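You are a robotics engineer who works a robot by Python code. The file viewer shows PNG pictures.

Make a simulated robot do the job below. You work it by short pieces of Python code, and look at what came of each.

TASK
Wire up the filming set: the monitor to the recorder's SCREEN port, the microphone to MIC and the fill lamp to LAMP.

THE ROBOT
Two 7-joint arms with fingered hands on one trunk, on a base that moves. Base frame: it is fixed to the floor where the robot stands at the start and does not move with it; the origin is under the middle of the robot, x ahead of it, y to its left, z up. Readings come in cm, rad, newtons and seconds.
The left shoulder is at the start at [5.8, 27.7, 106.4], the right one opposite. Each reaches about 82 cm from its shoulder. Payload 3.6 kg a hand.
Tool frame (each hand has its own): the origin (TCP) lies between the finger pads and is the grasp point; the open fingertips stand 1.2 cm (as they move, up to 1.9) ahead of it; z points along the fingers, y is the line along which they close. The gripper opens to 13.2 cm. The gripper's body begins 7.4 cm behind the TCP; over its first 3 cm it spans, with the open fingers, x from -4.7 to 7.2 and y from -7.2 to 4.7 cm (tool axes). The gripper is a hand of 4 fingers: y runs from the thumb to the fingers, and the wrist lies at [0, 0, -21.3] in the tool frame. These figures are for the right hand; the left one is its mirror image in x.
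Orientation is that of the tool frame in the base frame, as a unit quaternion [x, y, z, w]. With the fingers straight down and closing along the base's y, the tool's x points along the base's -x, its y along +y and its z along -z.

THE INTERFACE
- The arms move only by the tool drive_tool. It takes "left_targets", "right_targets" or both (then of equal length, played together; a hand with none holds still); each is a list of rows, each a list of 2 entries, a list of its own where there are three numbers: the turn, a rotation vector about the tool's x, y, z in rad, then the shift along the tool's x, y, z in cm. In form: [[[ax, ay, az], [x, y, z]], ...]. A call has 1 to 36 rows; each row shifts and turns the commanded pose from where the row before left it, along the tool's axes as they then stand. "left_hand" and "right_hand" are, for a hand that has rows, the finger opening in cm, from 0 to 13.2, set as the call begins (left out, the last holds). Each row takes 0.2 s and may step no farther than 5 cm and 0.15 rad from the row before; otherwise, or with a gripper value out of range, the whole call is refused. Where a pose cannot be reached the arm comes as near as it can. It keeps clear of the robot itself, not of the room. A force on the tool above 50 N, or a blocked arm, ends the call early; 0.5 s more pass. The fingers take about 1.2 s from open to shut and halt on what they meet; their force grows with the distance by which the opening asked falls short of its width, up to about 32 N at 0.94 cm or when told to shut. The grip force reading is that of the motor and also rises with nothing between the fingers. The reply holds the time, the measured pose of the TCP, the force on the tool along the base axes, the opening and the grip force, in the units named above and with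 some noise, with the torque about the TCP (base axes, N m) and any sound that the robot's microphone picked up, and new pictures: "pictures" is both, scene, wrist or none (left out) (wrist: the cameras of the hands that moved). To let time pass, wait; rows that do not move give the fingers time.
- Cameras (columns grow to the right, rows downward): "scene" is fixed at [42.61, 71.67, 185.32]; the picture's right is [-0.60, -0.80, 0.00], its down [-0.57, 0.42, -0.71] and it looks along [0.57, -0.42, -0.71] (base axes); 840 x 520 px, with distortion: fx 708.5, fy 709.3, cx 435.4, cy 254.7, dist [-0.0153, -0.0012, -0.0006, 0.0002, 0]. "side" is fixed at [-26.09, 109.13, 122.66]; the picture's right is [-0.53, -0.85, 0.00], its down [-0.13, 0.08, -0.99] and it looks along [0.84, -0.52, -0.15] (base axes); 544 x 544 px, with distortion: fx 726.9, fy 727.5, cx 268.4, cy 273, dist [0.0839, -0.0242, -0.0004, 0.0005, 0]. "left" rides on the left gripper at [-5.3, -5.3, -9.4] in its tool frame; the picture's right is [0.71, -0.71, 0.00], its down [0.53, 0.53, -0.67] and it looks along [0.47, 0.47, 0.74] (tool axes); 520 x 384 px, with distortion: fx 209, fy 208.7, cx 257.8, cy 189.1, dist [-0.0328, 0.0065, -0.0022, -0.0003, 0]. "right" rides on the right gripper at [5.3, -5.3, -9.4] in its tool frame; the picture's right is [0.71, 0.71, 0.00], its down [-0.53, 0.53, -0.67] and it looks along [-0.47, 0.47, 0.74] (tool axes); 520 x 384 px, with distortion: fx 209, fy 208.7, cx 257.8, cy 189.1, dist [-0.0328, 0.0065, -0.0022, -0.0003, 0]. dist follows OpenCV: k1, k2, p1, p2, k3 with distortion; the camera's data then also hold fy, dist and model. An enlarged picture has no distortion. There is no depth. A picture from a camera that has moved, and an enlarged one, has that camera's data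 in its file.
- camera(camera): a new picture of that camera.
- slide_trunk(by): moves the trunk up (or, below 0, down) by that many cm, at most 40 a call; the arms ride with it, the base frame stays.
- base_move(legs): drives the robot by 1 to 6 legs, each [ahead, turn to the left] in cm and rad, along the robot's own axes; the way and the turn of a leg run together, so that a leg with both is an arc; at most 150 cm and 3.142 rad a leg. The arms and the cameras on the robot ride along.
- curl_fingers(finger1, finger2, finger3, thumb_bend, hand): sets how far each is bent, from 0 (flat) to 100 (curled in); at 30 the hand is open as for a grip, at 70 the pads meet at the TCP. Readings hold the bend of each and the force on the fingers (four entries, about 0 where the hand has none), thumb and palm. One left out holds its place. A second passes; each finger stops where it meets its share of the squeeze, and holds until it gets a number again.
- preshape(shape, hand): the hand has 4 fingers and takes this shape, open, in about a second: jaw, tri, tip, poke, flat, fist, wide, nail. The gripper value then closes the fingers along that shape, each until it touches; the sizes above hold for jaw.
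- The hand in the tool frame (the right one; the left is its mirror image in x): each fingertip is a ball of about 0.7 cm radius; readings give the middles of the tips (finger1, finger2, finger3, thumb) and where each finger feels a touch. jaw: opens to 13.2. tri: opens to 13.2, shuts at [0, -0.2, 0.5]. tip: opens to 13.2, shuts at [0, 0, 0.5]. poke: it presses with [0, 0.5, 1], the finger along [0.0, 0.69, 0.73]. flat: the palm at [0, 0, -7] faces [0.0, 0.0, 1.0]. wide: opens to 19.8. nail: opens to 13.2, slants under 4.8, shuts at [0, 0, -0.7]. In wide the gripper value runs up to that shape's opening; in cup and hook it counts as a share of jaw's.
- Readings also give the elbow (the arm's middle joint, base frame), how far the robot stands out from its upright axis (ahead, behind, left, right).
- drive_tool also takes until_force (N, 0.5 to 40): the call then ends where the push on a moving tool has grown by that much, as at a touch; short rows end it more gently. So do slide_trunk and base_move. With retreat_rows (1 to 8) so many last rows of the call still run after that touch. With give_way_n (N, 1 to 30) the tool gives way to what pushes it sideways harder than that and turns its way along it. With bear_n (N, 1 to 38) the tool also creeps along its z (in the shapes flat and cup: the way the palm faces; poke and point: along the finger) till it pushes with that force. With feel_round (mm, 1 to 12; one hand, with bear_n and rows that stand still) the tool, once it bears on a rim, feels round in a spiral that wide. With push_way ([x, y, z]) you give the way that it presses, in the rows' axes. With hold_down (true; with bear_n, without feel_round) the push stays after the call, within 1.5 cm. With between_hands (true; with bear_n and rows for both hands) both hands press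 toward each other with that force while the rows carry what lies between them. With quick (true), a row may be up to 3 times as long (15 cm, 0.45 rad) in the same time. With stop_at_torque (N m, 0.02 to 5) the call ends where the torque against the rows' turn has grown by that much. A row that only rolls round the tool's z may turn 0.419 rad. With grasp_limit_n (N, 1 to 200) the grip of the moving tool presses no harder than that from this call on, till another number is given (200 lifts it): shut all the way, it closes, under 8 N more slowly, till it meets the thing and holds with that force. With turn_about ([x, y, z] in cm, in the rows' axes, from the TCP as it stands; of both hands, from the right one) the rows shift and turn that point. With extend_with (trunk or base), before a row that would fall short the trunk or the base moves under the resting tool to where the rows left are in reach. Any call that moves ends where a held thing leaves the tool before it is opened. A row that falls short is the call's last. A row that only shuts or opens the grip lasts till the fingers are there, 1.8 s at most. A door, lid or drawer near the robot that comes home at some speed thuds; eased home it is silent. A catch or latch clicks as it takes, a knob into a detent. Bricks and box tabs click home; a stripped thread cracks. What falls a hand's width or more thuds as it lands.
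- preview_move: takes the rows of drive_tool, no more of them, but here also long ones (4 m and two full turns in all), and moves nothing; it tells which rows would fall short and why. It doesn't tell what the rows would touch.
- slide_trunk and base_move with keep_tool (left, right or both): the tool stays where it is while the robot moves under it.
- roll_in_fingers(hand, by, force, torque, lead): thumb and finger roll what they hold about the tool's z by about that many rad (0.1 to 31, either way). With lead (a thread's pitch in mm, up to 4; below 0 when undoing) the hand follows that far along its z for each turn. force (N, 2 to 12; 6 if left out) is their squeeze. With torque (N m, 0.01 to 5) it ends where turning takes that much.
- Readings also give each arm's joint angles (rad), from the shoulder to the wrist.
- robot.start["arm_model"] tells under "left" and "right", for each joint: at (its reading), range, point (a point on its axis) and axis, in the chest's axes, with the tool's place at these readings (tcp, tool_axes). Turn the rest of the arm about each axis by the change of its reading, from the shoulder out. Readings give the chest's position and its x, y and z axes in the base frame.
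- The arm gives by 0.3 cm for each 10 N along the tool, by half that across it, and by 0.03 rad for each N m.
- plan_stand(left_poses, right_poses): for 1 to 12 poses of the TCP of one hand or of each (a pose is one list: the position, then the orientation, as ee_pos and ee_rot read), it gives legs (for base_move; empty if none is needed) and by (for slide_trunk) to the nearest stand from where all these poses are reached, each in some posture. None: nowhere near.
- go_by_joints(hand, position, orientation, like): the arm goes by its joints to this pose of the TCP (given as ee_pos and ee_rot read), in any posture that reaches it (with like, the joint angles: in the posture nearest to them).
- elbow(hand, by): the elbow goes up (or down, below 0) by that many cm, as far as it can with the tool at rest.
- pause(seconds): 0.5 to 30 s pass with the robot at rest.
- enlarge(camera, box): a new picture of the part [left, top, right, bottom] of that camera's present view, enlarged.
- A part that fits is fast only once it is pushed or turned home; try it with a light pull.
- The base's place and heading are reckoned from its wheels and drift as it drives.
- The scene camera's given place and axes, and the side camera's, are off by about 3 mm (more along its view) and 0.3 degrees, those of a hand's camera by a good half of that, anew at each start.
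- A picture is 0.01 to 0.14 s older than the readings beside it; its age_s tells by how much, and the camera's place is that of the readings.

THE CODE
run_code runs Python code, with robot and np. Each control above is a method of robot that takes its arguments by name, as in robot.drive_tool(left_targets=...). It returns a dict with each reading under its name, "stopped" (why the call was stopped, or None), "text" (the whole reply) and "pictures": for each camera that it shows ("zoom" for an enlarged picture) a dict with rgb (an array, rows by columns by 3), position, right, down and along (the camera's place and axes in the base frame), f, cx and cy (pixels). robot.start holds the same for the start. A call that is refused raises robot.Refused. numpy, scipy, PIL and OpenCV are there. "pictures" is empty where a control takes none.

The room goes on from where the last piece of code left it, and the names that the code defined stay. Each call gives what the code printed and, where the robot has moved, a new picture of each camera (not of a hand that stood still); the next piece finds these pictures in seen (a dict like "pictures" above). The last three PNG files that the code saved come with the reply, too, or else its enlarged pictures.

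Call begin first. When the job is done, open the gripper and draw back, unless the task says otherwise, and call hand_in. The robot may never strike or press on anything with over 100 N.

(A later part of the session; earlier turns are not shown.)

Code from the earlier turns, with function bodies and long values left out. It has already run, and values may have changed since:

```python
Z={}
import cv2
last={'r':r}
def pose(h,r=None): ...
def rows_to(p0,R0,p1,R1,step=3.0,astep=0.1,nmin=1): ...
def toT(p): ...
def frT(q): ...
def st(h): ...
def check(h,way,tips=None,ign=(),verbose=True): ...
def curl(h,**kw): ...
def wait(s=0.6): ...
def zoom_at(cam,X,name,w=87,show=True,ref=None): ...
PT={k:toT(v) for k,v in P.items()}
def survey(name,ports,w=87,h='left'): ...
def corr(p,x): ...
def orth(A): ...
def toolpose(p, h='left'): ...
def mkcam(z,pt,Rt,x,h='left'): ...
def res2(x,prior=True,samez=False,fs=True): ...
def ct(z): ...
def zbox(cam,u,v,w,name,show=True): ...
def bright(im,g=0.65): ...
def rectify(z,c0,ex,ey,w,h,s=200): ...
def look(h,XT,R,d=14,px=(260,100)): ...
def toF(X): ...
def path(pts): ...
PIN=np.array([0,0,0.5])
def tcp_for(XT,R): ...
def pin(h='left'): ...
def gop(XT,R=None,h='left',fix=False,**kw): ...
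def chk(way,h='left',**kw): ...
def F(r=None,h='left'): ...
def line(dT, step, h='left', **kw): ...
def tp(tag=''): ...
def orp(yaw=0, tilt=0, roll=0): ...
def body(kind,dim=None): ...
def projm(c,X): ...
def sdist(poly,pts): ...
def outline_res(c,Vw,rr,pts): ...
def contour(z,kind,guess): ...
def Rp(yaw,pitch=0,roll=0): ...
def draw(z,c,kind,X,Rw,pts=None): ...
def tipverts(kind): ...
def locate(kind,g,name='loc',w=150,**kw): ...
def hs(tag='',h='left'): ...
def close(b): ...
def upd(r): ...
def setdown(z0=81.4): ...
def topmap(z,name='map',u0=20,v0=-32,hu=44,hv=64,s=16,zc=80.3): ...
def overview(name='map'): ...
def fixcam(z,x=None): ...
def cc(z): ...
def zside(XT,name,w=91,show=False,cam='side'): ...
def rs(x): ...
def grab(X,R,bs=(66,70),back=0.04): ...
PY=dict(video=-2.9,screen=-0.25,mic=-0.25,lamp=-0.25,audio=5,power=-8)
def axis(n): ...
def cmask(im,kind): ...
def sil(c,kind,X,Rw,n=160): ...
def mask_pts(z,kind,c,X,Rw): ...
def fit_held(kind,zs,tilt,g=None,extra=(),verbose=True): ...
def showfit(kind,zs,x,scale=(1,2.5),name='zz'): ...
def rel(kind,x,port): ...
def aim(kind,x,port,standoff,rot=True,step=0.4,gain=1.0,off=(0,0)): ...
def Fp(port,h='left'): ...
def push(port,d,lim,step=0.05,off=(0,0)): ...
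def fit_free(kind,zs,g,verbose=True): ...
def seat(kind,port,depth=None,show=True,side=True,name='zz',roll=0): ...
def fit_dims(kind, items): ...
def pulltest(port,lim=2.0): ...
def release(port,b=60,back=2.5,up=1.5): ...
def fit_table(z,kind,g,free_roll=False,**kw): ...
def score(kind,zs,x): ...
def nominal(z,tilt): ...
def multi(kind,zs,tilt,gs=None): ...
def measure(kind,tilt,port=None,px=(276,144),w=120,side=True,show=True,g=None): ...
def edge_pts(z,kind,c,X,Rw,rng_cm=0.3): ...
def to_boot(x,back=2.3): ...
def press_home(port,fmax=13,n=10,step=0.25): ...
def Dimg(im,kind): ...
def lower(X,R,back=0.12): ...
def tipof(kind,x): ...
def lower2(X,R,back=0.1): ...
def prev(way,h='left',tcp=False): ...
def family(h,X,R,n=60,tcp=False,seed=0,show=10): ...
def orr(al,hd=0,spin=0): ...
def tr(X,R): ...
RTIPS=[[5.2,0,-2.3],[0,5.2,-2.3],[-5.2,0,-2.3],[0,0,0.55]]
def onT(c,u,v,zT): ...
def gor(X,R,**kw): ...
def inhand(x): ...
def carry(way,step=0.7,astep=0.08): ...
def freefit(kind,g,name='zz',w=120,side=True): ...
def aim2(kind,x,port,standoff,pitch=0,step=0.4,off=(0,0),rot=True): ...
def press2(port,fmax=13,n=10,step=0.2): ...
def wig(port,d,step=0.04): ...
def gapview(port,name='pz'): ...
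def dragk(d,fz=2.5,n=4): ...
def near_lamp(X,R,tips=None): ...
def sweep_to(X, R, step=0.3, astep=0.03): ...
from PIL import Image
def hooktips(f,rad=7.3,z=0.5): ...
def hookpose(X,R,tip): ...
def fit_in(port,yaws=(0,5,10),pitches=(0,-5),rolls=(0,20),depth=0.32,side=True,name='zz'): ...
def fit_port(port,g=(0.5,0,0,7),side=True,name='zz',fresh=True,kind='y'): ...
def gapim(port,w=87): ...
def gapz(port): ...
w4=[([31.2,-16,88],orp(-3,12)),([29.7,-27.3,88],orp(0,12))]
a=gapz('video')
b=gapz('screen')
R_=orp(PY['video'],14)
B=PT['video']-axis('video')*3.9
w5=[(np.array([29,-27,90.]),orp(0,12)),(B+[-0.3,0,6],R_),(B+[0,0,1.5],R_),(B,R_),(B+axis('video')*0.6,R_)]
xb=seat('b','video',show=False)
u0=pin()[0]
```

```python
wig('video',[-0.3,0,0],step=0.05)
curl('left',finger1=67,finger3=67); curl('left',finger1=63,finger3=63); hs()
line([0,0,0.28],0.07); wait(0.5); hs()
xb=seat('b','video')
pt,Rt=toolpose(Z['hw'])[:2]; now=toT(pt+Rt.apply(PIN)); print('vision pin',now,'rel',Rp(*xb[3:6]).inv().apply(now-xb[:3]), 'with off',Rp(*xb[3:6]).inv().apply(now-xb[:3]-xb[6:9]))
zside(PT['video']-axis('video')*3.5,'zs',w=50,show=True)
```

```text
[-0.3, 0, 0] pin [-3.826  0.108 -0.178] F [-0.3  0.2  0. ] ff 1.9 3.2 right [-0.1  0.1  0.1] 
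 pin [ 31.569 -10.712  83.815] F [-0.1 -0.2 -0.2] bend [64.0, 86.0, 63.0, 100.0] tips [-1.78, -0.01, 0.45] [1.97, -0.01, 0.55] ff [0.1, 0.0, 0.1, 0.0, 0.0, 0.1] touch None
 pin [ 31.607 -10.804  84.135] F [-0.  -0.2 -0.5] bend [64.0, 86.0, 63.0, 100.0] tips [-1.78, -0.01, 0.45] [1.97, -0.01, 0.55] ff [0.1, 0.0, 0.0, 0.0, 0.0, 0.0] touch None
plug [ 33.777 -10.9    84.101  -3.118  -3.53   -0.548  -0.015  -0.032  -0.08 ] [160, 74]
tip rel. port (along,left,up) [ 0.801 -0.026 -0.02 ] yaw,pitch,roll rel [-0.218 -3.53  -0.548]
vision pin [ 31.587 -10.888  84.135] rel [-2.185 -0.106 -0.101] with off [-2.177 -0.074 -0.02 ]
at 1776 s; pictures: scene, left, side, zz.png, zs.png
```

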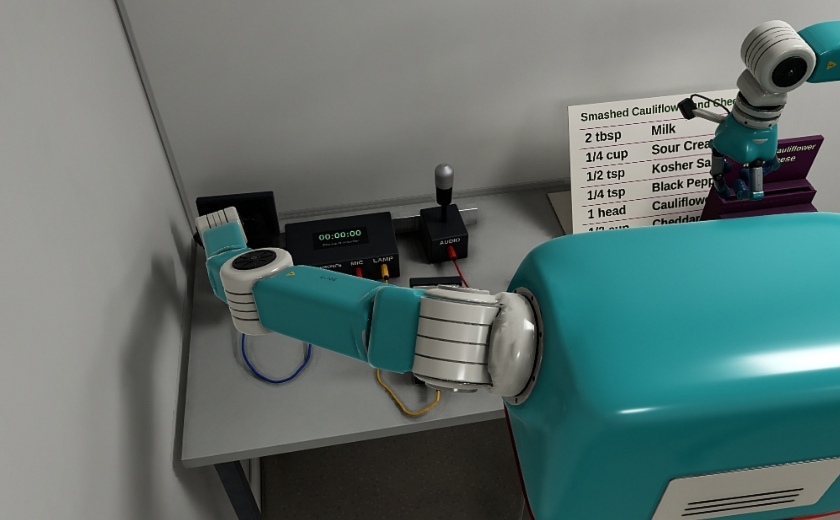

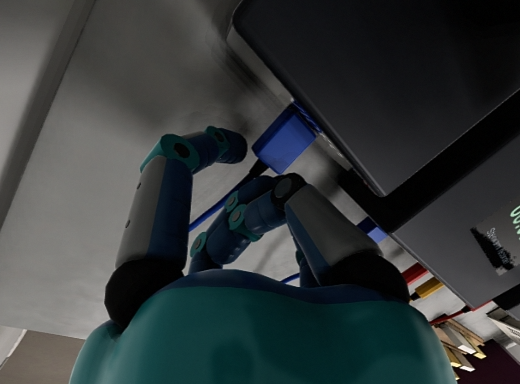

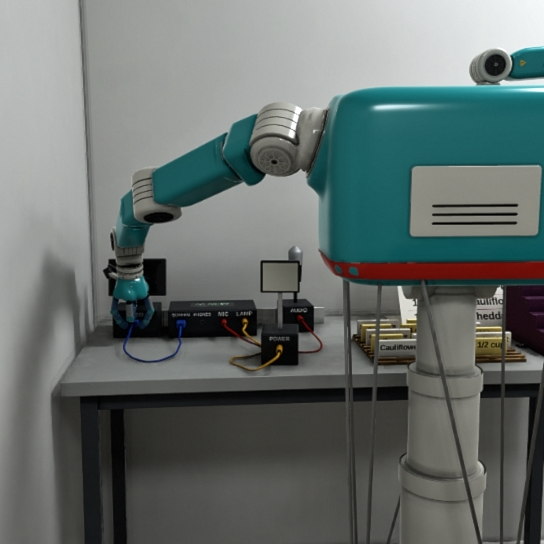

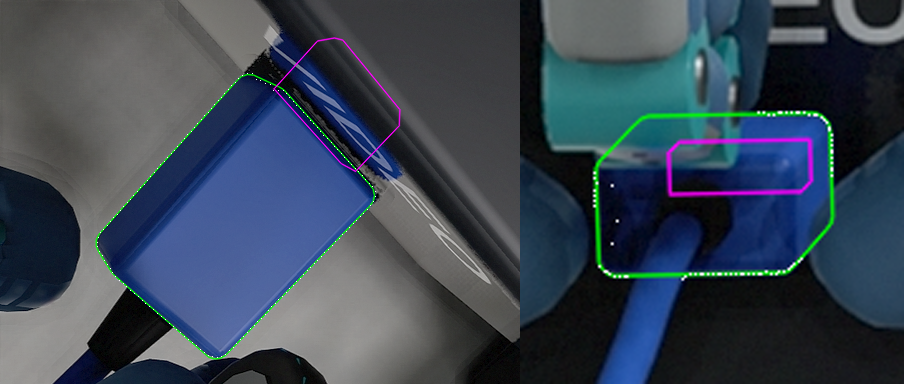

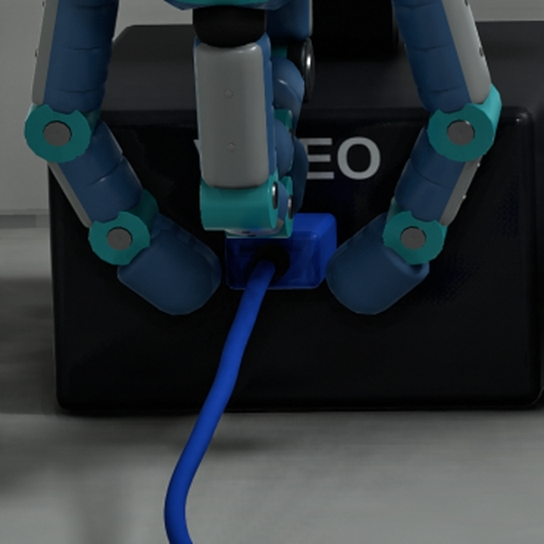

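```python
line([-0.12,0.09,0.12],0.05); wait(0.5); hs()
close(66); close(68); close(70); wait(0.5); hs()
close(71); wait(0.5); hs()
```

```text
pin [ 31.467 -10.775  84.235] F [ 0.1  0.4 -0. ] bend [64.0, 86.0, 63.0, 100.0] tips [-1.78, -0.01, 0.45] [1.97, -0.01, 0.55] ff [0.1, 0.0, 0.0, 0.1, 0.0, 0.1] touch None
66 pin [ 31.472 -10.784  84.235] F [ 0.1 -0.  -0.1] bend [66.0, 86.0, 66.0, 100.0] tips [-1.36, -0.03, 0.48] [1.43, -0.05, 0.47] ff [0.0, 0.0, 0.0, 0.0, 0.1, 0.0] touch None
68 pin [ 31.481 -10.779  84.235] F [0.1 0.  0.1] bend [68.0, 86.0, 68.0, 100.0] tips [-1.02, 0.0, 0.5] [1.04, 0.01, 0.46] ff [0.1, 0.1, 0.0, 0.0, 0.0, 0.0] touch None
70 pin [ 31.454 -10.749  84.225] F [-0.4  0.4  0.1] bend [68.0, 86.0, 68.0, 100.0] tips [-0.79, 0.04, 0.68] [0.76, -0.02, 0.73] ff [4.4, 0.1, 4.5, 0.0, 0.1, 0.1] touch [[-0.19, 0.01, 0.75], None, [0.3, 0.04, 0.68], None]
 pin [ 31.472 -10.762  84.245] F [-1.2 -0.1  0. ] bend [69.0, 86.0, 69.0, 100.0] tips [-0.77, -0.02, 0.64] [0.85, 0.01, 0.54] ff [4.6, 0.0, 4.6, 0.0, 0.0, 0.0] touch [[-0.25, 0.02, 0.69], None, [0.25, -0.04, 0.71], None]
71 pin [ 31.509 -10.788  84.285] F [-0.5 -0.1 -0.2] bend [69.0, 86.0, 70.0, 100.0] tips [-0.78, -0.05, 0.5] [0.78, -0.02, 0.54] ff [4.9, 0.0, 5.0, 0.1, 0.0, 0.0] touch [[-0.35, -0.08, 0.51], None, [0.29, -0.11, 0.5], None]
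 pin [ 31.499 -10.77   84.265] F [-0.3 -0.1 -0.4] bend [69.0, 86.0, 70.0, 100.0] tips [-0.78, -0.05, 0.5] [0.78, -0.02, 0.54] ff [4.9, 0.0, 5.1, 0.1, 0.0, 0.0] touch [[-0.43, -0.01, 0.53], None, [0.29, -0.09, 0.46], None]
at 1782 s; pictures: scene, side
```

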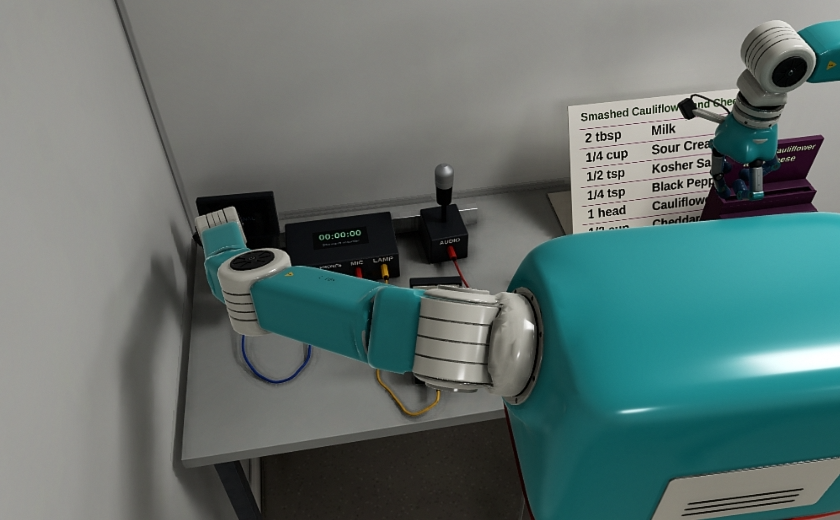

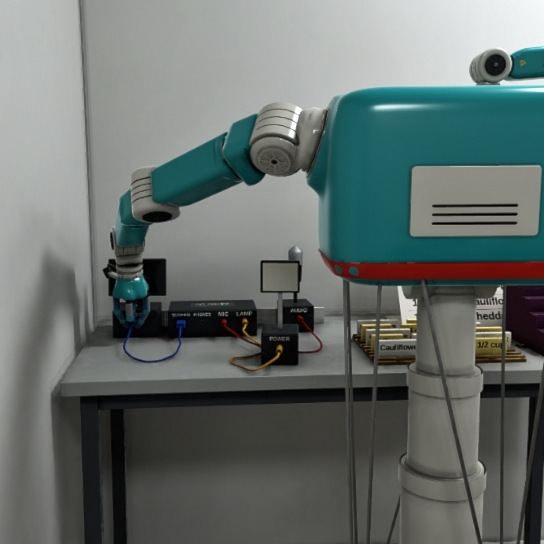

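```python
u0=pin()[0]; sn=False
sn|=wig('video',[0.1,0,-0.09]); sn|=wig('video',[0.1,0,-0.08]); sn|=wig('video',[0.1,0,-0.06])
for k in range(10):
    f=Fp('video')
    if f[0]<-11.5 or last['r']['left_finger forces'][0]<2 or pin()[0]-u0>0.8: break
    sn|=wig('video',[0.11,np.clip(f[1]*0.02,-0.03,0.03),np.clip(f[2]*0.02,-0.03,0.03)],step=0.055)
hs(); print(sn); Image.fromarray(gapz('video')).save('g3.png'); xb=seat('b','video')
```

```text
[0.1, 0, -0.09] pin [-3.878  0.02   0.132] F [-2.  -0.1 -0.1] ff 5.2 5.1 right [-0.1 -0.1 -0.1] 
[0.1, 0, -0.08] pin [-3.776  0.081 -0.038] F [-3.9  0.   0.1] ff 5.2 5.4 right [-0.1 -0.2 -0.2] 
[0.1, 0, -0.06] pin [-3.738  0.115 -0.118] F [-5.7  0.1  0. ] ff 5.3 5.6 right [-0.1  0.4  0.4] 
[0.11, np.float64(0.0025190430901377288), np.float64(0.001)] pin [-3.779  0.323 -0.108] F [-7.4  0.4 -0.4] ff 5.3 5.8 right [-0.5  0.  -0.2] 
[0.11, np.float64(0.007597894652664273), np.float64(-0.0084)] pin [-3.769  0.305 -0.168] F [-7.4  0.   0. ] ff 5.3 5.8 right [-0.2 -0.   0.2] 
[0.11, np.float64(0.0009645791006684156), np.float64(0.0006)] pin [-3.738  0.29  -0.079] F [-11.8  -0.2   0.3] ff 5.4 6.7 right [-0.3 -0.2  0.2] 
 pin [ 31.651 -10.486  83.894] F [-11.8   0.4   0.3] bend [69.0, 86.0, 70.0, 100.0] tips [-0.78, -0.05, 0.5] [0.78, -0.02, 0.54] ff [5.4, 0.1, 6.7, 0.1, 0.0, 0.1] touch [[-0.4, 0.0, 0.35], None, [0.36, -0.11, 0.53], None]
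False
video cam [34.826 -5.591 94.6  ]
plug [ 34.246 -10.812  83.796  -4.095   4.052   0.026   0.005   0.     -0.003] [122, 21]
tip rel. port (along,left,up) [ 1.263  0.045 -0.007] yaw,pitch,roll rel [-1.195  4.052  0.026]
at 1791 s; pictures: scene, left, side, g3.png, zz.png
```

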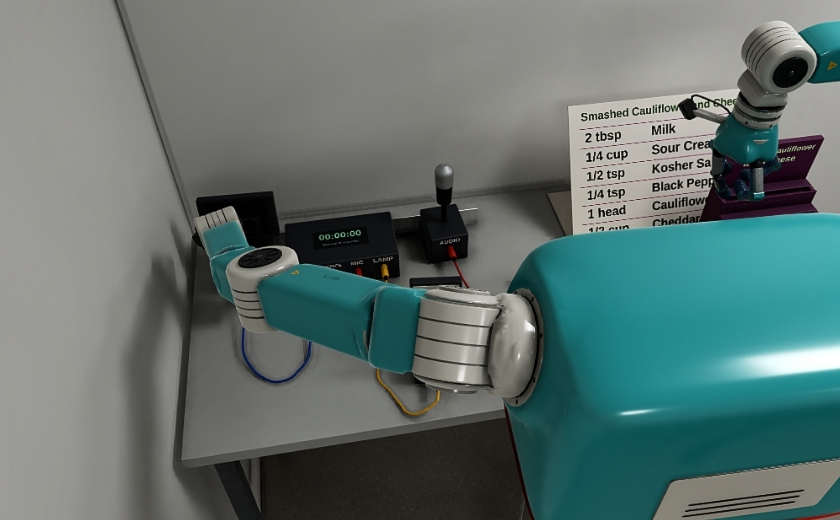

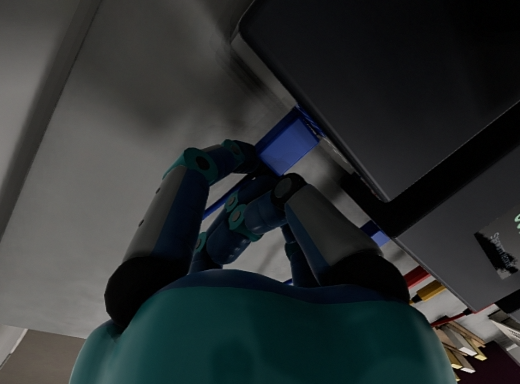

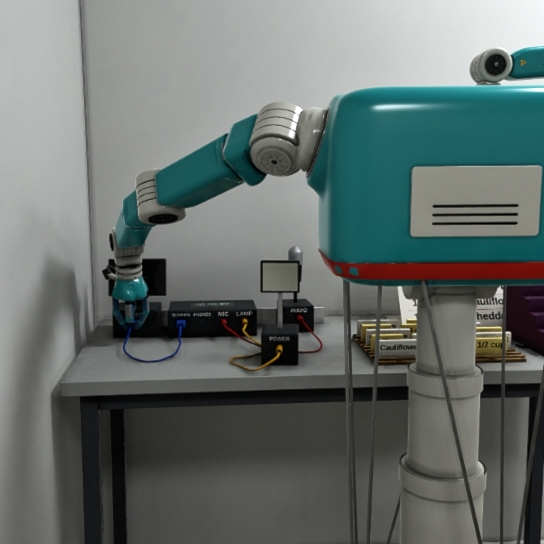

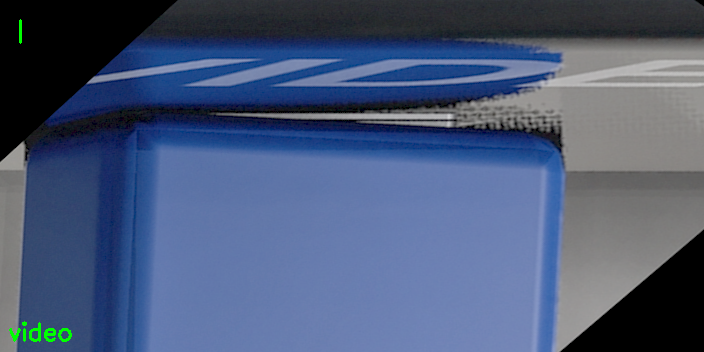

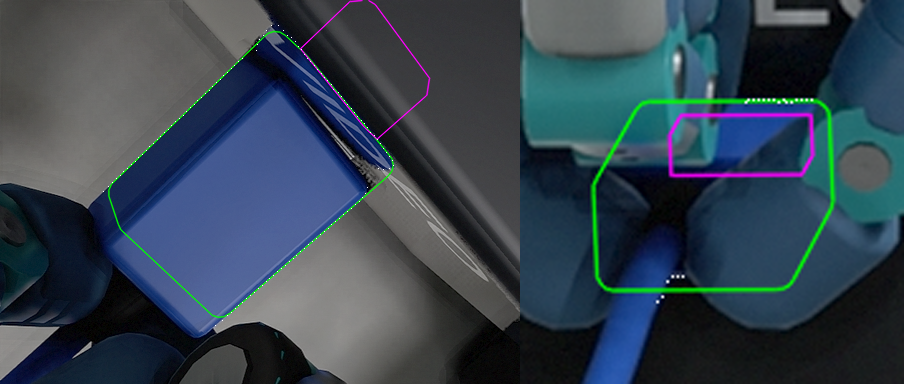

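```python
for k in range(3):
    f=Fp('video')
    wig('video',[0.03 if f[0]>-11 else 0,-0.07,0.01])
hs(); Image.fromarray(gapz('video')).save('g3.png')
```

```text
[0, -0.07, 0.01] pin [-3.738  0.29  -0.079] F [-11.5  -0.4   0.1] ff 5.3 6.8 right [ 0.  -0.2  0.1] 
[0, -0.07, 0.01] pin [-3.596  0.246 -0.159] F [-11.2  -0.1   0.1] ff 5.6 6.3 right [ 0.1 -0.1 -0.1] 
[0, -0.07, 0.01] pin [-3.593  0.085 -0.008] F [-9.1 -0.1  0. ] ff 5.8 5.8 right [0.3 0.1 0.1] 
 pin [ 31.786 -10.698  83.964] F [-9.1  0.4  0. ] bend [69.0, 86.0, 70.0, 100.0] tips [-0.78, -0.05, 0.5] [0.78, -0.02, 0.54] ff [5.8, 0.0, 5.8, 0.0, 0.0, 0.1] touch [[-0.43, -0.12, 0.47], None, [0.28, -0.14, 0.49], None]
video cam [34.756 -5.717 94.75 ]
at 1794 s; pictures: scene, side, g3.png
```

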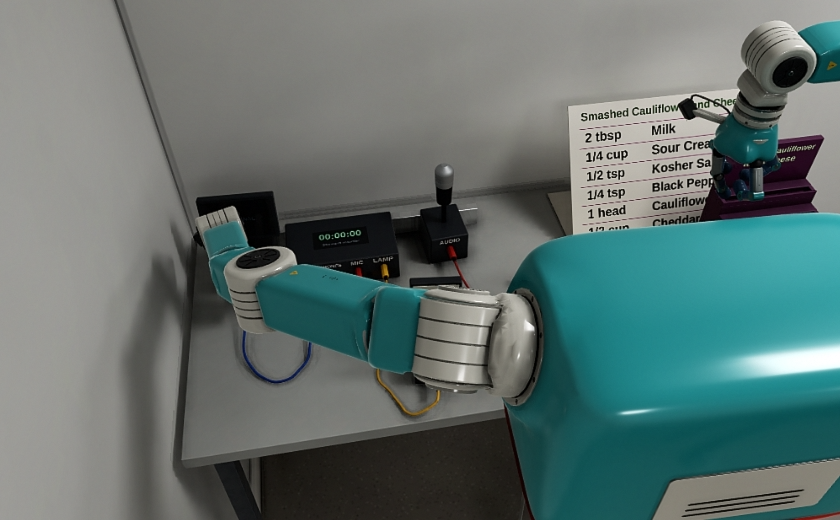

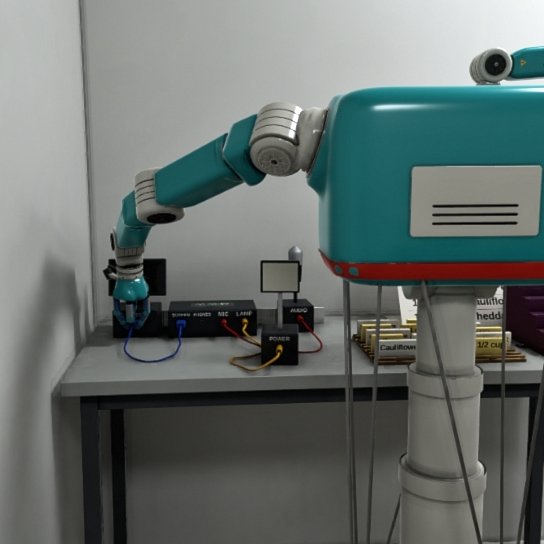

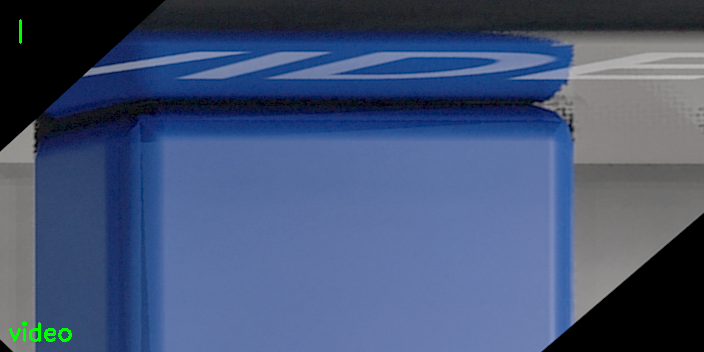

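```python
def press_to(port,fm,n=8,dy=0.0):
    s=False
    for k in range(n):
        f=Fp(port)
        if f[0]<-fm or last['r']['left_finger forces'][0]<2: break
        s|=wig(port,[0.1,dy,0],step=0.05)
    return s
def unload(port,fm=2.5,dy=0.0):
    for k in range(10):
        f=Fp(port)
        if f[0]>-fm: break
        wig(port,[-0.12 if f[0]<-6 else -0.07,dy,0],step=0.06)
press_to('video',12,dy=-0.02); a=gapz('video')
unload('video',1.0,dy=0.02)
for k in range(4):
    if Fp('video')[0]>1.5: break
    wig('video',[-0.06,0.01,0])
b=gapz('video')
press_to('video',7,dy=-0.015); c=gapz('video'); hs()
Image.fromarray(np.vstack([a[:230],b[:230],c[:230]])).save('g3.png')
```

```text
[0.1, -0.02, 0] pin [-3.526  0.149 -0.009] F [-9.5  0.6 -0.2] ff 9.1 8.7 right [-0.3 -0.1  0.3] 
[0.1, -0.02, 0] pin [-3.525  0.184 -0.209] F [-10.3   1.2   0.2] ff 9.9 7.8 right [0.1 0.1 0.5] 
[0.1, -0.02, 0] pin [-3.521  0.176 -0.239] F [-10.9   1.2   0.4] ff 10.8 8.5 right [-0.6 -0.3  0.2] 
[0.1, -0.02, 0] pin [-3.513  0.181 -0.229] F [-12.5   1.5   0.1] ff 11.9 9.2 right [ 0.  -0.  -0.2] 
video cam [35.029 -5.722 94.65 ]
[-0.12, 0.02, 0] pin [-3.521  0.176 -0.229] F [-11.3   1.2  -0.2] ff 11.0 8.6 right [-0.2 -0.1  0. ] 
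[-0.12, 0.02, 0] pin [-3.519  0.175 -0.239] F [-9.5  1.3  0.2] ff 10.1 8.1 right [ 0.1 -0.5 -0.1] 
[-0.12, 0.02, 0] pin [-3.53   0.157 -0.198] F [-6.8  1.7 -0. ] ff 10.0 7.0 right [-0.4  0.1 -0.2] 
[-0.12, 0.02, 0] pin [-3.474  0.063 -0.178] F [-3.1  2.5 -0. ] ff 8.5 6.1 right [ 0.1 -0.4 -0.5] 
[-0.07, 0.02, 0] pin [-3.474  0.063 -0.178] F [-2.9  2.7  0. ] ff 8.6 6.3 right [ 0.  -0.1 -0. ] 
[-0.07, 0.02, 0] pin [-3.493  0.074 -0.168] F [-2.   1.7 -0.4] ff 8.0 6.1 right [ 0.2  0.2 -0.1] 
[-0.07, 0.02, 0] pin [-3.487  0.065 -0.158] F [-2.1  2.1  0.5] ff 8.1 6.1 right [-0.4  0.3  0.1] 
[-0.07, 0.02, 0] pin [-3.621  0.056 -0.088] F [-0.3  2.4  0.1] ff 8.0 5.5 right [ 0.1 -0.1 -0. ] 
[-0.06, 0.01, 0] pin [-3.621  0.056 -0.088] F [0.  2.2 0.5] ff 7.7 5.6 right [-0.1  0.1 -0.2] 
[-0.06, 0.01, 0] pin [-3.503  0.055 -0.008] F [0.8 2.2 0. ] ff 7.7 5.3 right [-0.3 -0.1  0.1] 
[-0.06, 0.01, 0] pin [-3.507  0.04  -0.018] F [2.1 1.3 0.1] ff 6.8 5.3 right [ 0.1 -0.1  0.3] 
video cam [34.733 -5.673 94.92 ]
[0.1, -0.015, 0] pin [-3.507  0.04  -0.058] F [1.2 0.7 0. ] ff 6.5 5.9 right [ 0.  -0.1  0.2] 
[0.1, -0.015, 0] pin [-3.55   0.075 -0.008] F [-0.8  1.3 -0.1] ff 7.3 5.7 right [ 0.2 -0.1  0. ] 
[0.1, -0.015, 0] pin [-3.538  0.114  0.032] F [-2.5  0.5  0.3] ff 7.6 6.3 right [-0.5 -0.2  0.2] 
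[0.1, -0.015, 0] pin [-3.46  -0.001 -0.018] F [-4.2  0.6  0. ] ff 8.3 6.7 right [-0.  -0.1  0. ] 
[0.1, -0.015, 0] pin [-3.444  0.068 -0.028] F [-6.1  0.2 -0.4] ff 8.2 8.0 right [ 0.2 -0.4  0.1] 
[0.1, -0.015, 0] pin [-3.572  0.108  0.012] F [-8.  -0.2  0.1] ff 9.0 8.8 right [-0.1  0.5 -0.2] 
video cam [34.877 -5.688 94.73 ]
 pin [ 31.808 -10.675  83.985] F [-8.   0.2  0.1] bend [70.0, 86.0, 70.0, 100.0] tips [-0.7, -0.04, 0.45] [0.84, -0.05, 0.37] ff [9.0, 0.0, 8.8, 0.1, 0.0, 0.0] touch [[-0.4, -0.08, 0.4], None, [0.51, -0.04, 0.42], None]
at 1822 s; pictures: scene, side, g3.png
```

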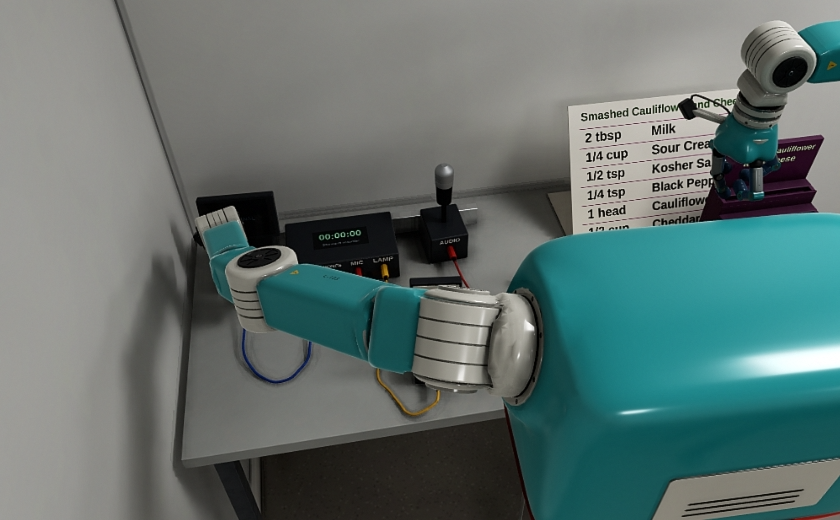

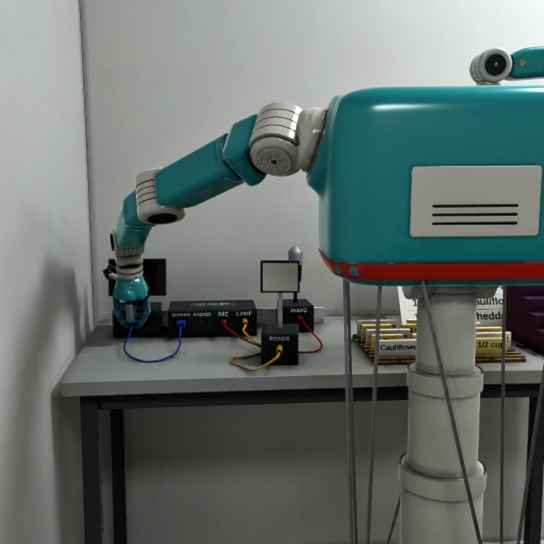

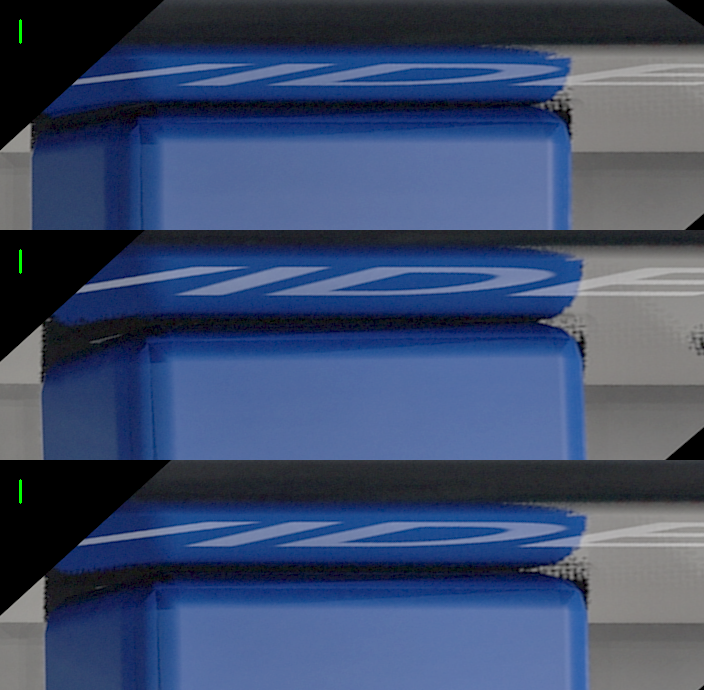

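```python
wig('video',[0.1,-0.03,-0.06]); press_to('video',11.5,dy=-0.02); a=gapz('video')
for k in range(8):
    f=Fp('video')
    if f[0]>-4.5: break
    wig('video',[-0.12,0.02+np.clip(f[1]*0.03,-0.04,0.04),0.01],step=0.06)
curl('left',finger1=69,finger3=69); hs(); wig('video',[-0.2,0.03,0],step=0.06); curl('left',finger1=67,finger3=67); hs()
wig('video',[-0.2,0,0],step=0.06)
release('video',b=62,back=1,up=1.5); hs(); b=gapz('video')
gop([31.2,-16,88.5],orp(-3,12),step=1.0,until_force=3) if (line([0,0,3],1.0) is not None) else None
wait(0.5); c=gapz('video')
Image.fromarray(np.vstack([a[:230],b[:230],c[:230]])).save('g3.png')
```

```text
[0.1, -0.03, -0.06] pin [-3.608  0.228 -0.139] F [-9.7 -0.2  0.3] ff 9.2 9.8 right [-0.1  0.1  0.1] 
[0.1, -0.02, 0] pin [-3.599  0.234 -0.139] F [-9.5 -0.5  0. ] ff 9.3 9.7 right [-0.2  0.1 -0.2] 
[0.1, -0.02, 0] pin [-3.503  0.106  0.081] F [-13.9  -1.    2.4] ff 11.4 12.3 right [0.1 0.1 0.1] 
video cam [34.953 -5.705 94.84 ]
[-0.12, np.float64(-0.010536321071492591), 0.01] pin [-3.515  0.108  0.101] F [-11.3  -0.7   0.9] ff 10.8 11.5 right [-0.1 -0.  -0.1] 
[-0.12, np.float64(0.000435930582757732), 0.01] pin [-3.53   0.077  0.101] F [-8.7  0.8  1.5] ff 10.4 9.5 right [ 0.1 -0.1 -0.1] 
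[-0.12, np.float64(0.04266279790387319), 0.01] pin [-3.534  0.084  0.092] F [-7.2 -0.   1.3] ff 9.5 9.3 right [ 0.1 -0.   0.1] 
[-0.12, np.float64(0.019404615525295855), 0.01] pin [-3.546  0.087  0.102] F [-4.9  0.2  1. ] ff 9.1 8.8 right [-0.4 -0.1 -0. ] 
[-0.12, np.float64(0.02489423018418447), 0.01] pin [-3.696  0.046  0.072] F [-3.4  0.9  1.1] ff 9.0 8.0 right [-0.1  0.1 -0.2] 
 pin [ 31.686 -10.718  83.995] F [-1.9  0.8  0.5] bend [68.0, 86.0, 68.0, 100.0] tips [-0.8, -0.02, 0.71] [0.8, 0.01, 0.63] ff [4.7, 0.0, 3.3, 0.0, 0.0, 0.0] touch [[-0.54, -0.24, 0.7], None, [0.52, -0.24, 0.63], None]
STOPPED: stopped in row 4 (left hand): the held thing left the tool; the commanded pose is now the measu
[-0.2, 0.03, 0] pin [-3.755 -0.013 -0.198] F [ 0.2 -0.4 -0.6] ff 0.2 2.1 right [-0.   0.1  0.1] 
 pin [ 31.695 -10.713  83.845] F [ 0.2 -0.5  0. ] bend [67.0, 86.0, 67.0, 100.0] tips [-1.23, 0.04, 0.47] [1.23, -0.02, 0.52] ff [0.0, 0.0, 0.0, 0.1, 0.0, 0.1] touch None
[-0.2, 0, 0] pin [-3.787  0.201 -0.048] F [-0.   0.2 -0. ] ff 0.1 0.1 right [-0.4  0.1 -0.1] 
 pin [ 30.539 -10.616  85.355] F [-0.2 -0.  -0.1] bend [62.0, 86.0, 62.0, 100.0] tips [-2.0, -0.05, 0.46] [2.04, -0.07, 0.5] ff [0.1, 0.0, 0.1, 0.1, 0.0, 0.0] touch None
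video cam [33.617 -5.543 96.25 ]
video cam [ 34.677 -11.001  99.13 ]
at 1847 s; pictures: scene, left, side, g3.png
```

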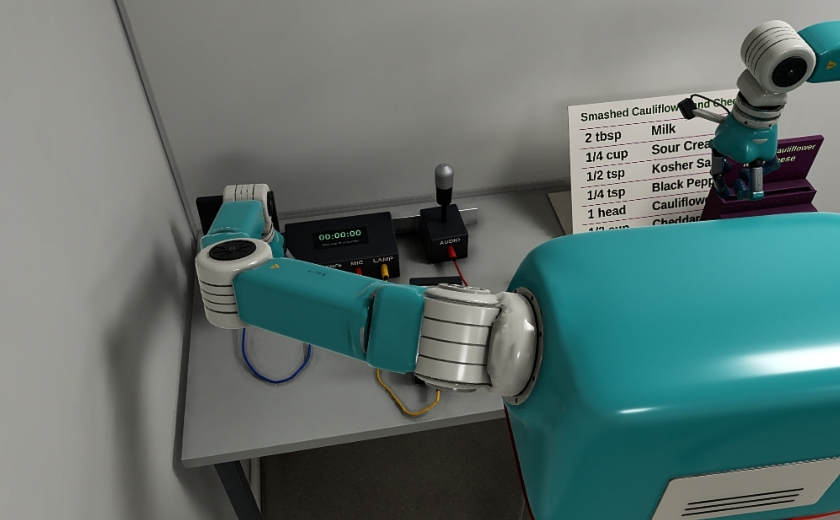

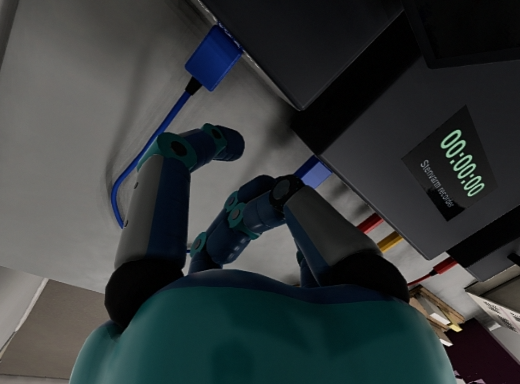

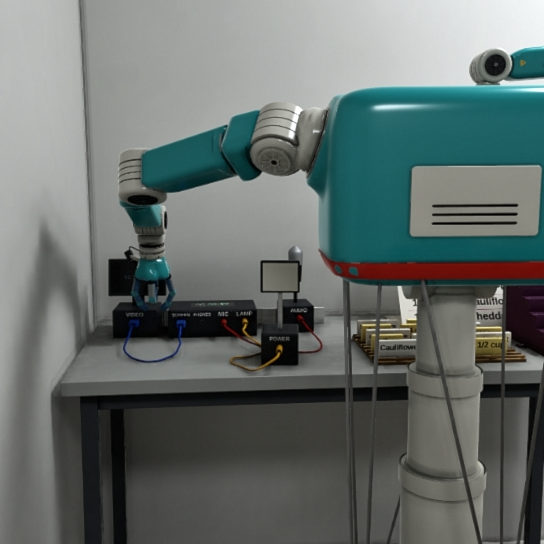

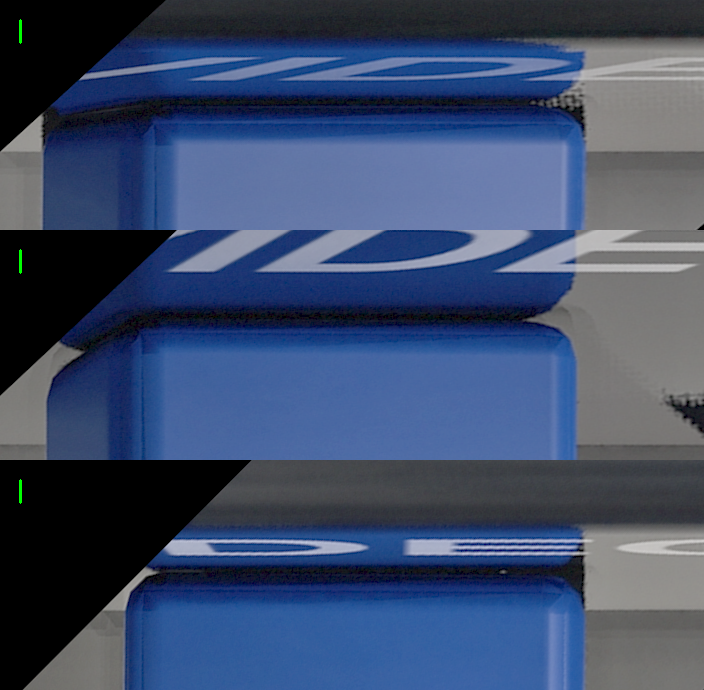

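```python
def campose(X,R):
    p=frT(tcp_for(X,R)); o=p+R.apply([-5.3,-5.3,-9.4]); rt=R.apply([0.707,-0.707,0]); dn=R.apply([0.527,0.527,-0.667]); al=R.apply([0.471,0.471,0.745])
    return o,rt,dn,al
def px_of(X,R,Q):
    o,rt,dn,al=campose(X,R); d=frT(Q)-o; return 258+209*(d@rt)/(d@al),189+209*(d@dn)/(d@al),toT(o)
for X,R in [([0,-36,89],orp(-60,5)),([1,-38,90],orp(-40,5)),([1.5,-40,90],orp(-20,8)),([1.5,-39,89],orp(-7,8))]:
    print(X,px_of(np.array(X,float),R,PT['power']))
    chk([([22,-22,95],orp(0,8)),([8,-28,94],orp(-15,5)),(X,R)])
```

```text
[0, -36, 89] (np.float64(355.85095509531976), np.float64(-18.42942487635807), array([  6.798, -37.175,  99.324]))
[ 21.93  -22.     95.495] clear (4.1, 'tip2', 'rec') ikerr 0.0 elbow [ -6.386 -12.284 126.607] q [ 0.82   1.489 -1.121  1.711 -1.662  1.094  0.503]
[  7.958 -27.989  94.498] clear (3.4, 'elbow', 'wall') ikerr 0.0 elbow [-12.086 -10.601 130.498] q [ 0.671  1.715 -1.173  2.266 -1.844  0.982  0.631]
[ -0.022 -35.962  89.498] clear (1.1, 'cam', 'lamph') ikerr 0.0 elbow [-10.191 -10.898 124.926] q [ 0.578  1.539 -1.306  2.477 -2.23   1.031  0.253]
[1, -38, 90] (np.float64(343.3735712556712), np.float64(51.78232736328445), array([  7.79 , -36.779, 100.324]))
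[ 21.93  -22.     95.495] clear (4.1, 'tip2', 'rec') ikerr 0.0 elbow [ -6.386 -12.284 126.607] q [ 0.82   1.489 -1.121  1.711 -1.662  1.094  0.503]
[  7.958 -27.989  94.498] clear (3.4, 'elbow', 'wall') ikerr 0.0 elbow [-12.086 -10.601 130.498] q [ 0.671  1.715 -1.173  2.266 -1.844  0.982  0.631]
[  0.967 -37.972  90.498] clear (1.2, 'cam', 'lamph') ikerr 0.0 elbow [ -8.623 -11.559 123.324] q [ 0.607  1.465 -1.267  2.505 -2.24   1.146  0.672]
[1.5, -40, 90] (np.float64(323.9809496009858), np.float64(87.3475692383269), array([  6.95 , -36.343, 100.541]))
[ 21.93  -22.     95.495] clear (4.1, 'tip2', 'rec') ikerr 0.0 elbow [ -6.386 -12.284 126.607] q [ 0.82   1.489 -1.121  1.711 -1.662  1.094  0.503]
[  7.958 -27.989  94.498] clear (3.4, 'elbow', 'wall') ikerr 0.0 elbow [-12.086 -10.601 130.498] q [ 0.671  1.715 -1.173  2.266 -1.844  0.982  0.631]
[  1.435 -39.976  90.495] clear (2.4, 'cam', 'lamph') ikerr 1.15 elbow [ -7.761 -12.279 120.805] q [ 0.577  1.378 -1.236  2.513 -2.354  1.242  1.108]
[1.5, -39, 89] (np.float64(341.5822614541102), np.float64(117.21458696807336), array([  5.988, -34.211,  99.541]))
[ 21.93  -22.     95.495] clear (4.1, 'tip2', 'rec') ikerr 0.0 elbow [ -6.386 -12.284 126.607] q [ 0.82   1.489 -1.121  1.711 -1.662  1.094  0.503]
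[  7.958 -27.989  94.498] clear (3.4, 'elbow', 'wall') ikerr 0.0 elbow [-12.086 -10.601 130.498] q [ 0.671  1.715 -1.173  2.266 -1.844  0.982  0.631]
[  1.431 -38.992  89.495] clear (3.4, 'elbow', 'wall') ikerr 0.12 elbow [ -8.19  -12.206 120.317] q [ 0.545  1.373 -1.24   2.513 -2.397  1.254  1.325]
at 1847 s; pictures: none, as the robot has not moved
```

```python
w6=[([26,-20,92],orp(0,8)),([14,-29,91],orp(0,3)),([6,-32,90],orp(-5,5)),([2.5,-38,89.5],orp(-7,8))]
if chk(w6)>1.5:
    for X,R in w6:
        r=gop(X,R,step=1.5)
        if r['stopped']: break
    wait(0.5); st('left')
    a=gapim('power'); b=gapz('power')
    xp=fit_port('power',g=(0.98,0,0,-30))
    Image.fromarray(a).save('g1.png'); Image.fromarray(b).save('g3.png')
```

```text
[ 25.93  -20.     92.495] clear (4.3, 'tip2', 'rec') ikerr 0.0 elbow [ -3.479 -13.943 123.666] q [ 0.839  1.347 -1.138  1.447 -1.647  1.084  0.354]
[ 13.974 -29.     91.499] clear (4.9, 'elbow', 'wall') ikerr 0.0 elbow [ -6.94  -12.073 125.377] q [ 0.752  1.477 -1.186  2.017 -1.83   1.104  0.835]
[  5.957 -31.996  90.498] clear (3.8, 'elbow', 'wall') ikerr 0.0 elbow [ -9.829 -10.975 126.143] q [ 0.63   1.562 -1.229  2.326 -2.09   1.043  1.041]
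[  2.431 -37.992  89.995] clear (4.0, 'elbow', 'wall') ikerr 0.0 elbow [ -8.198 -11.91  121.9  ] q [ 0.586  1.418 -1.253  2.496 -2.349  1.205  1.294]
left T [  2.411 -38.114  89.98 ] elbow [ -8.232 -11.671 121.8  ] F [0.085 0.27  0.   ] q [ 0.553  1.405 -1.223  2.491 -2.358  1.216  1.283]
power cam [  7.107 -33.404  99.99 ]
depth,yaw,pitch,roll [  0.869  -1.395   1.363 -30.587] off [-0.032 -0.061  0.044] score 383
pin rel plug [-3.402  4.836  5.651]
at 1855 s; pictures: scene, left, side, zz.png, g1.png, g3.png
```

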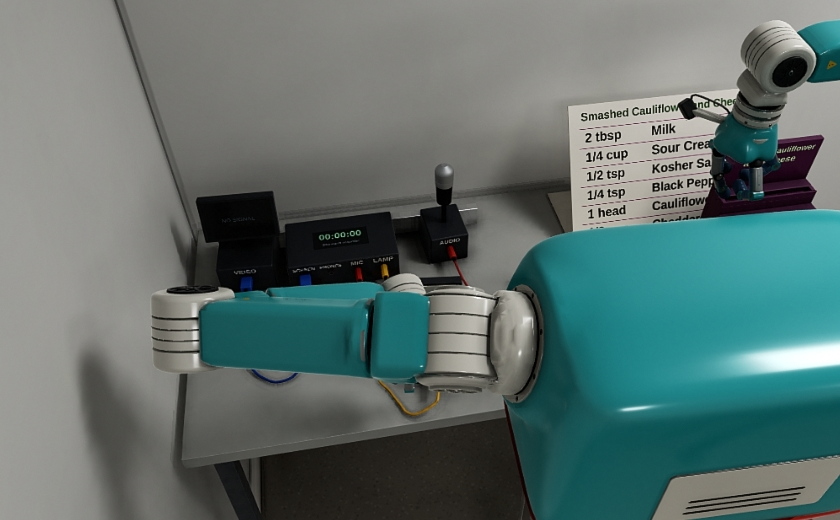

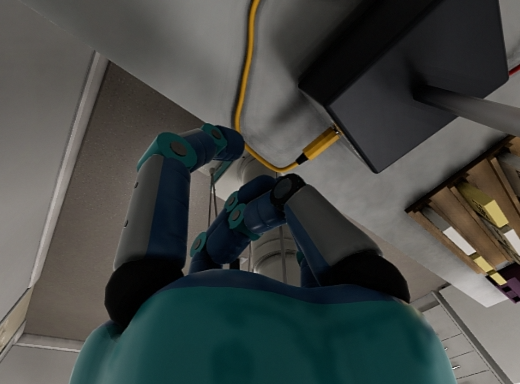

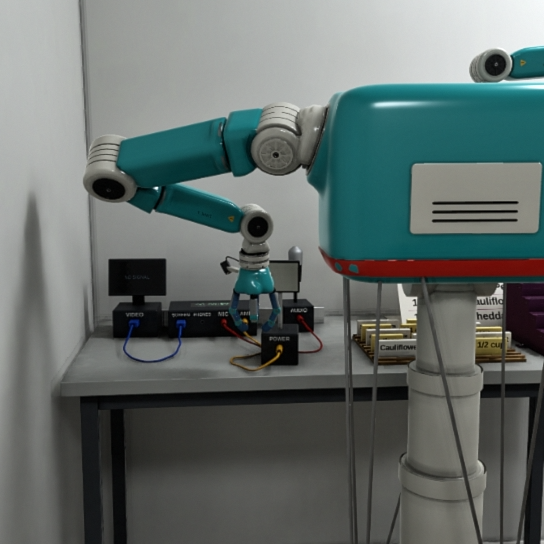

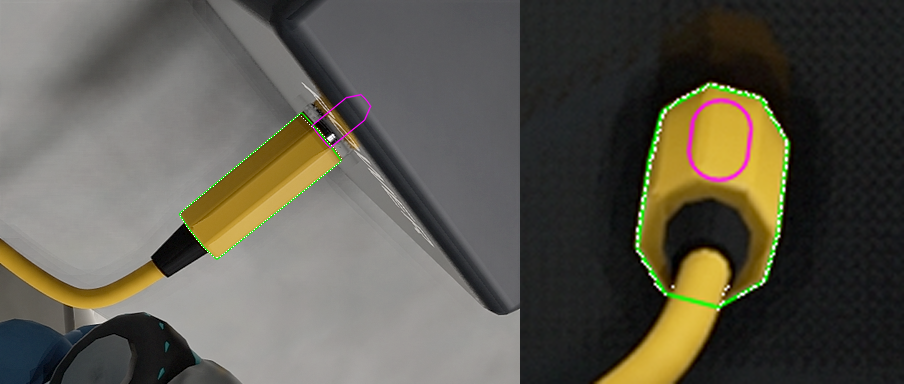

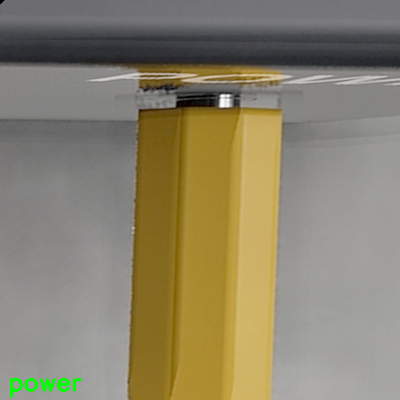

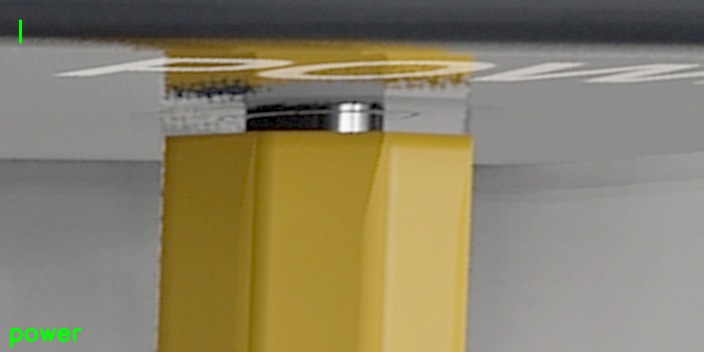

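```python
print(RTIPS)
def prevr(way):
    p,R=pose('right'); rows=[]
    for X,R1 in way:
        p1=frT(tr(X,R1)); rows+=rows_to(p,R,p1,R1,step=30,astep=1.2); p,R=p1,R1
    r=robot.preview_move(right_targets=rows); print(len(rows),'rows:',r['text'][:900]); return r
WR=[([8,-78,119],orr(20,-10)),([14,-57,114],orr(48)),([16.5,-53,106],orr(56)),([15.6,-51.5,89.5],orr(56)),([15.3,-45.8,88.6],orr(56)),([15.3,-45.8,87.4],orr(56))]
check('right',[(tr(X,R),R) for X,R in WR]); prevr(WR); st('right')
Bp=PT['power']-axis('power')*3.8
for roll in (-15,-22):
    RL=orp(-7,13,roll); wl=[(Bp+[-0.5,0.5,4],RL),(Bp,RL),(Bp+axis('power')*0.5,RL)]
    chk(wl,ign=('yplug2',)); prev(wl); print(near_lamp(Bp+axis('power')*0.5,RL)[:6])
```

```text
[[5.2, 0, -2.3], [0, 5.2, -2.3], [-5.2, 0, -2.3], [0, 0, 0.55]]
[  7.967 -78.185 119.517] clear (23.4, 'kn1', 'rack2') ikerr 0.0 elbow [   1.58  -113.838  139.854] q [ 1.773  1.025 -1.274  2.196 -1.215  1.173  0.097]
[ 14.    -57.409 114.368] clear (13.8, 'tip3', 'lamph') ikerr 0.0 elbow [   8.91  -101.712  129.233] q [ 1.543  0.501 -1.289  1.754 -1.46   0.712 -0.117]
[ 16.5   -53.456 106.308] clear (5.8, 'tip3', 'lamph') ikerr 0.0 elbow [  8.443 -98.753 121.089] q [ 1.337  0.336 -1.327  1.534 -1.486  0.543 -0.362]
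[ 15.6   -51.956  89.808] clear (3.1, 'tip3', 'lampb') ikerr 0.0 elbow [  3.805 -94.613 110.257] q [ 1.023  0.113 -1.375  1.168 -1.419  0.467 -0.829]
[ 15.3   -46.256  88.908] clear (0.9, 'px3', 'lamph') ikerr 0.01 elbow [  2.145 -88.025 109.928] q [ 1.028 -0.105 -1.329  0.895 -1.372  0.493 -0.948]
[ 15.3   -46.256  87.708] clear (-0.1, 'tip3', 'lampb') ikerr 0.0 elbow [  1.433 -87.39  109.293] q [ 1.    -0.133 -1.307  0.836 -1.351  0.506 -1.024]
6 rows: every row is in reach
right fingertips at the last pose, as now bent (base frame): [[106.7, 17.4, 89.2], [104.5, 17.3, 87.6], [103.3, 19.1, 89.1], [106.2, 20.6, 87.4]]
right T [  5.222 -85.828 120.12 ] elbow [   0.013 -114.651  142.22 ] F [ 0.011 -0.671 -0.3  ] q [ 1.871  1.077 -1.302  2.239 -1.098  1.499 -0.084]
[  2.534 -42.549  88.442] clear (3.1, 'tip0', 'lampb') ikerr 0.0 elbow [-10.133 -11.611 120.238] q [ 0.434  1.388 -1.203  2.441 -2.456  0.901  1.306]
[  3.034 -43.049  84.442] clear (1.1, 'kn3', 'lampb') ikerr 0.0 elbow [ -9.869 -12.6   117.064] q [ 0.399  1.286 -1.236  2.321 -2.526  0.872  1.288]
[  3.53  -43.108  84.442] clear (0.7, 'kn3', 'lampb') ikerr 0.01 elbow [ -9.576 -12.716 117.034] q [ 0.412  1.281 -1.235  2.31  -2.51   0.872  1.28 ]
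3 rows: every row is in reach
left fingertips at the last pose, as now bent (base frame): [[98.4, 30.0, 83.4], [97.6, 29.0, 86.5], [96.2, 26.9, 84.5], [95.1, 31.1, 87.5]]
[(0.66, 'tip0', 'plug'), (0.68, 'tip2', 'plug'), (1.04, 'kn3', 'base'), (1.34, 'tip1', 'plug'), (2.01, 'mid2', 'plug'), (2.13, 'mid0', 'plug')]
[  2.541 -42.493  88.423] clear (3.0, 'tip0', 'lampb') ikerr 0.0 elbow [-11.263 -10.967 121.742] q [ 0.403  1.449 -1.2    2.394 -2.364  0.689  1.22 ]
[  3.041 -42.993  84.423] clear (0.9, 'kn3', 'lampb') ikerr 0.0 elbow [-10.835 -11.872 118.341] q [ 0.371  1.34  -1.229  2.275 -2.427  0.669  1.203]
[  3.537 -43.052  84.423] clear (0.6, 'kn3', 'lampb') ikerr 0.01 elbow [-10.526 -11.984 118.295] q [ 0.386  1.334 -1.231  2.263 -2.409  0.67   1.193]
3 rows: every row is in reach
left fingertips at the last pose, as now bent (base frame): [[98.3, 30.0, 83.2], [97.8, 29.3, 86.4], [96.2, 26.9, 84.7], [95.3, 31.5, 87.3]]
[(0.59, 'tip0', 'plug'), (0.61, 'tip2', 'plug'), (0.92, 'kn3', 'base'), (1.28, 'tip1', 'plug'), (2.03, 'mid2', 'plug'), (2.2, 'mid0', 'plug')]
at 1855 s; pictures: scene, side
```

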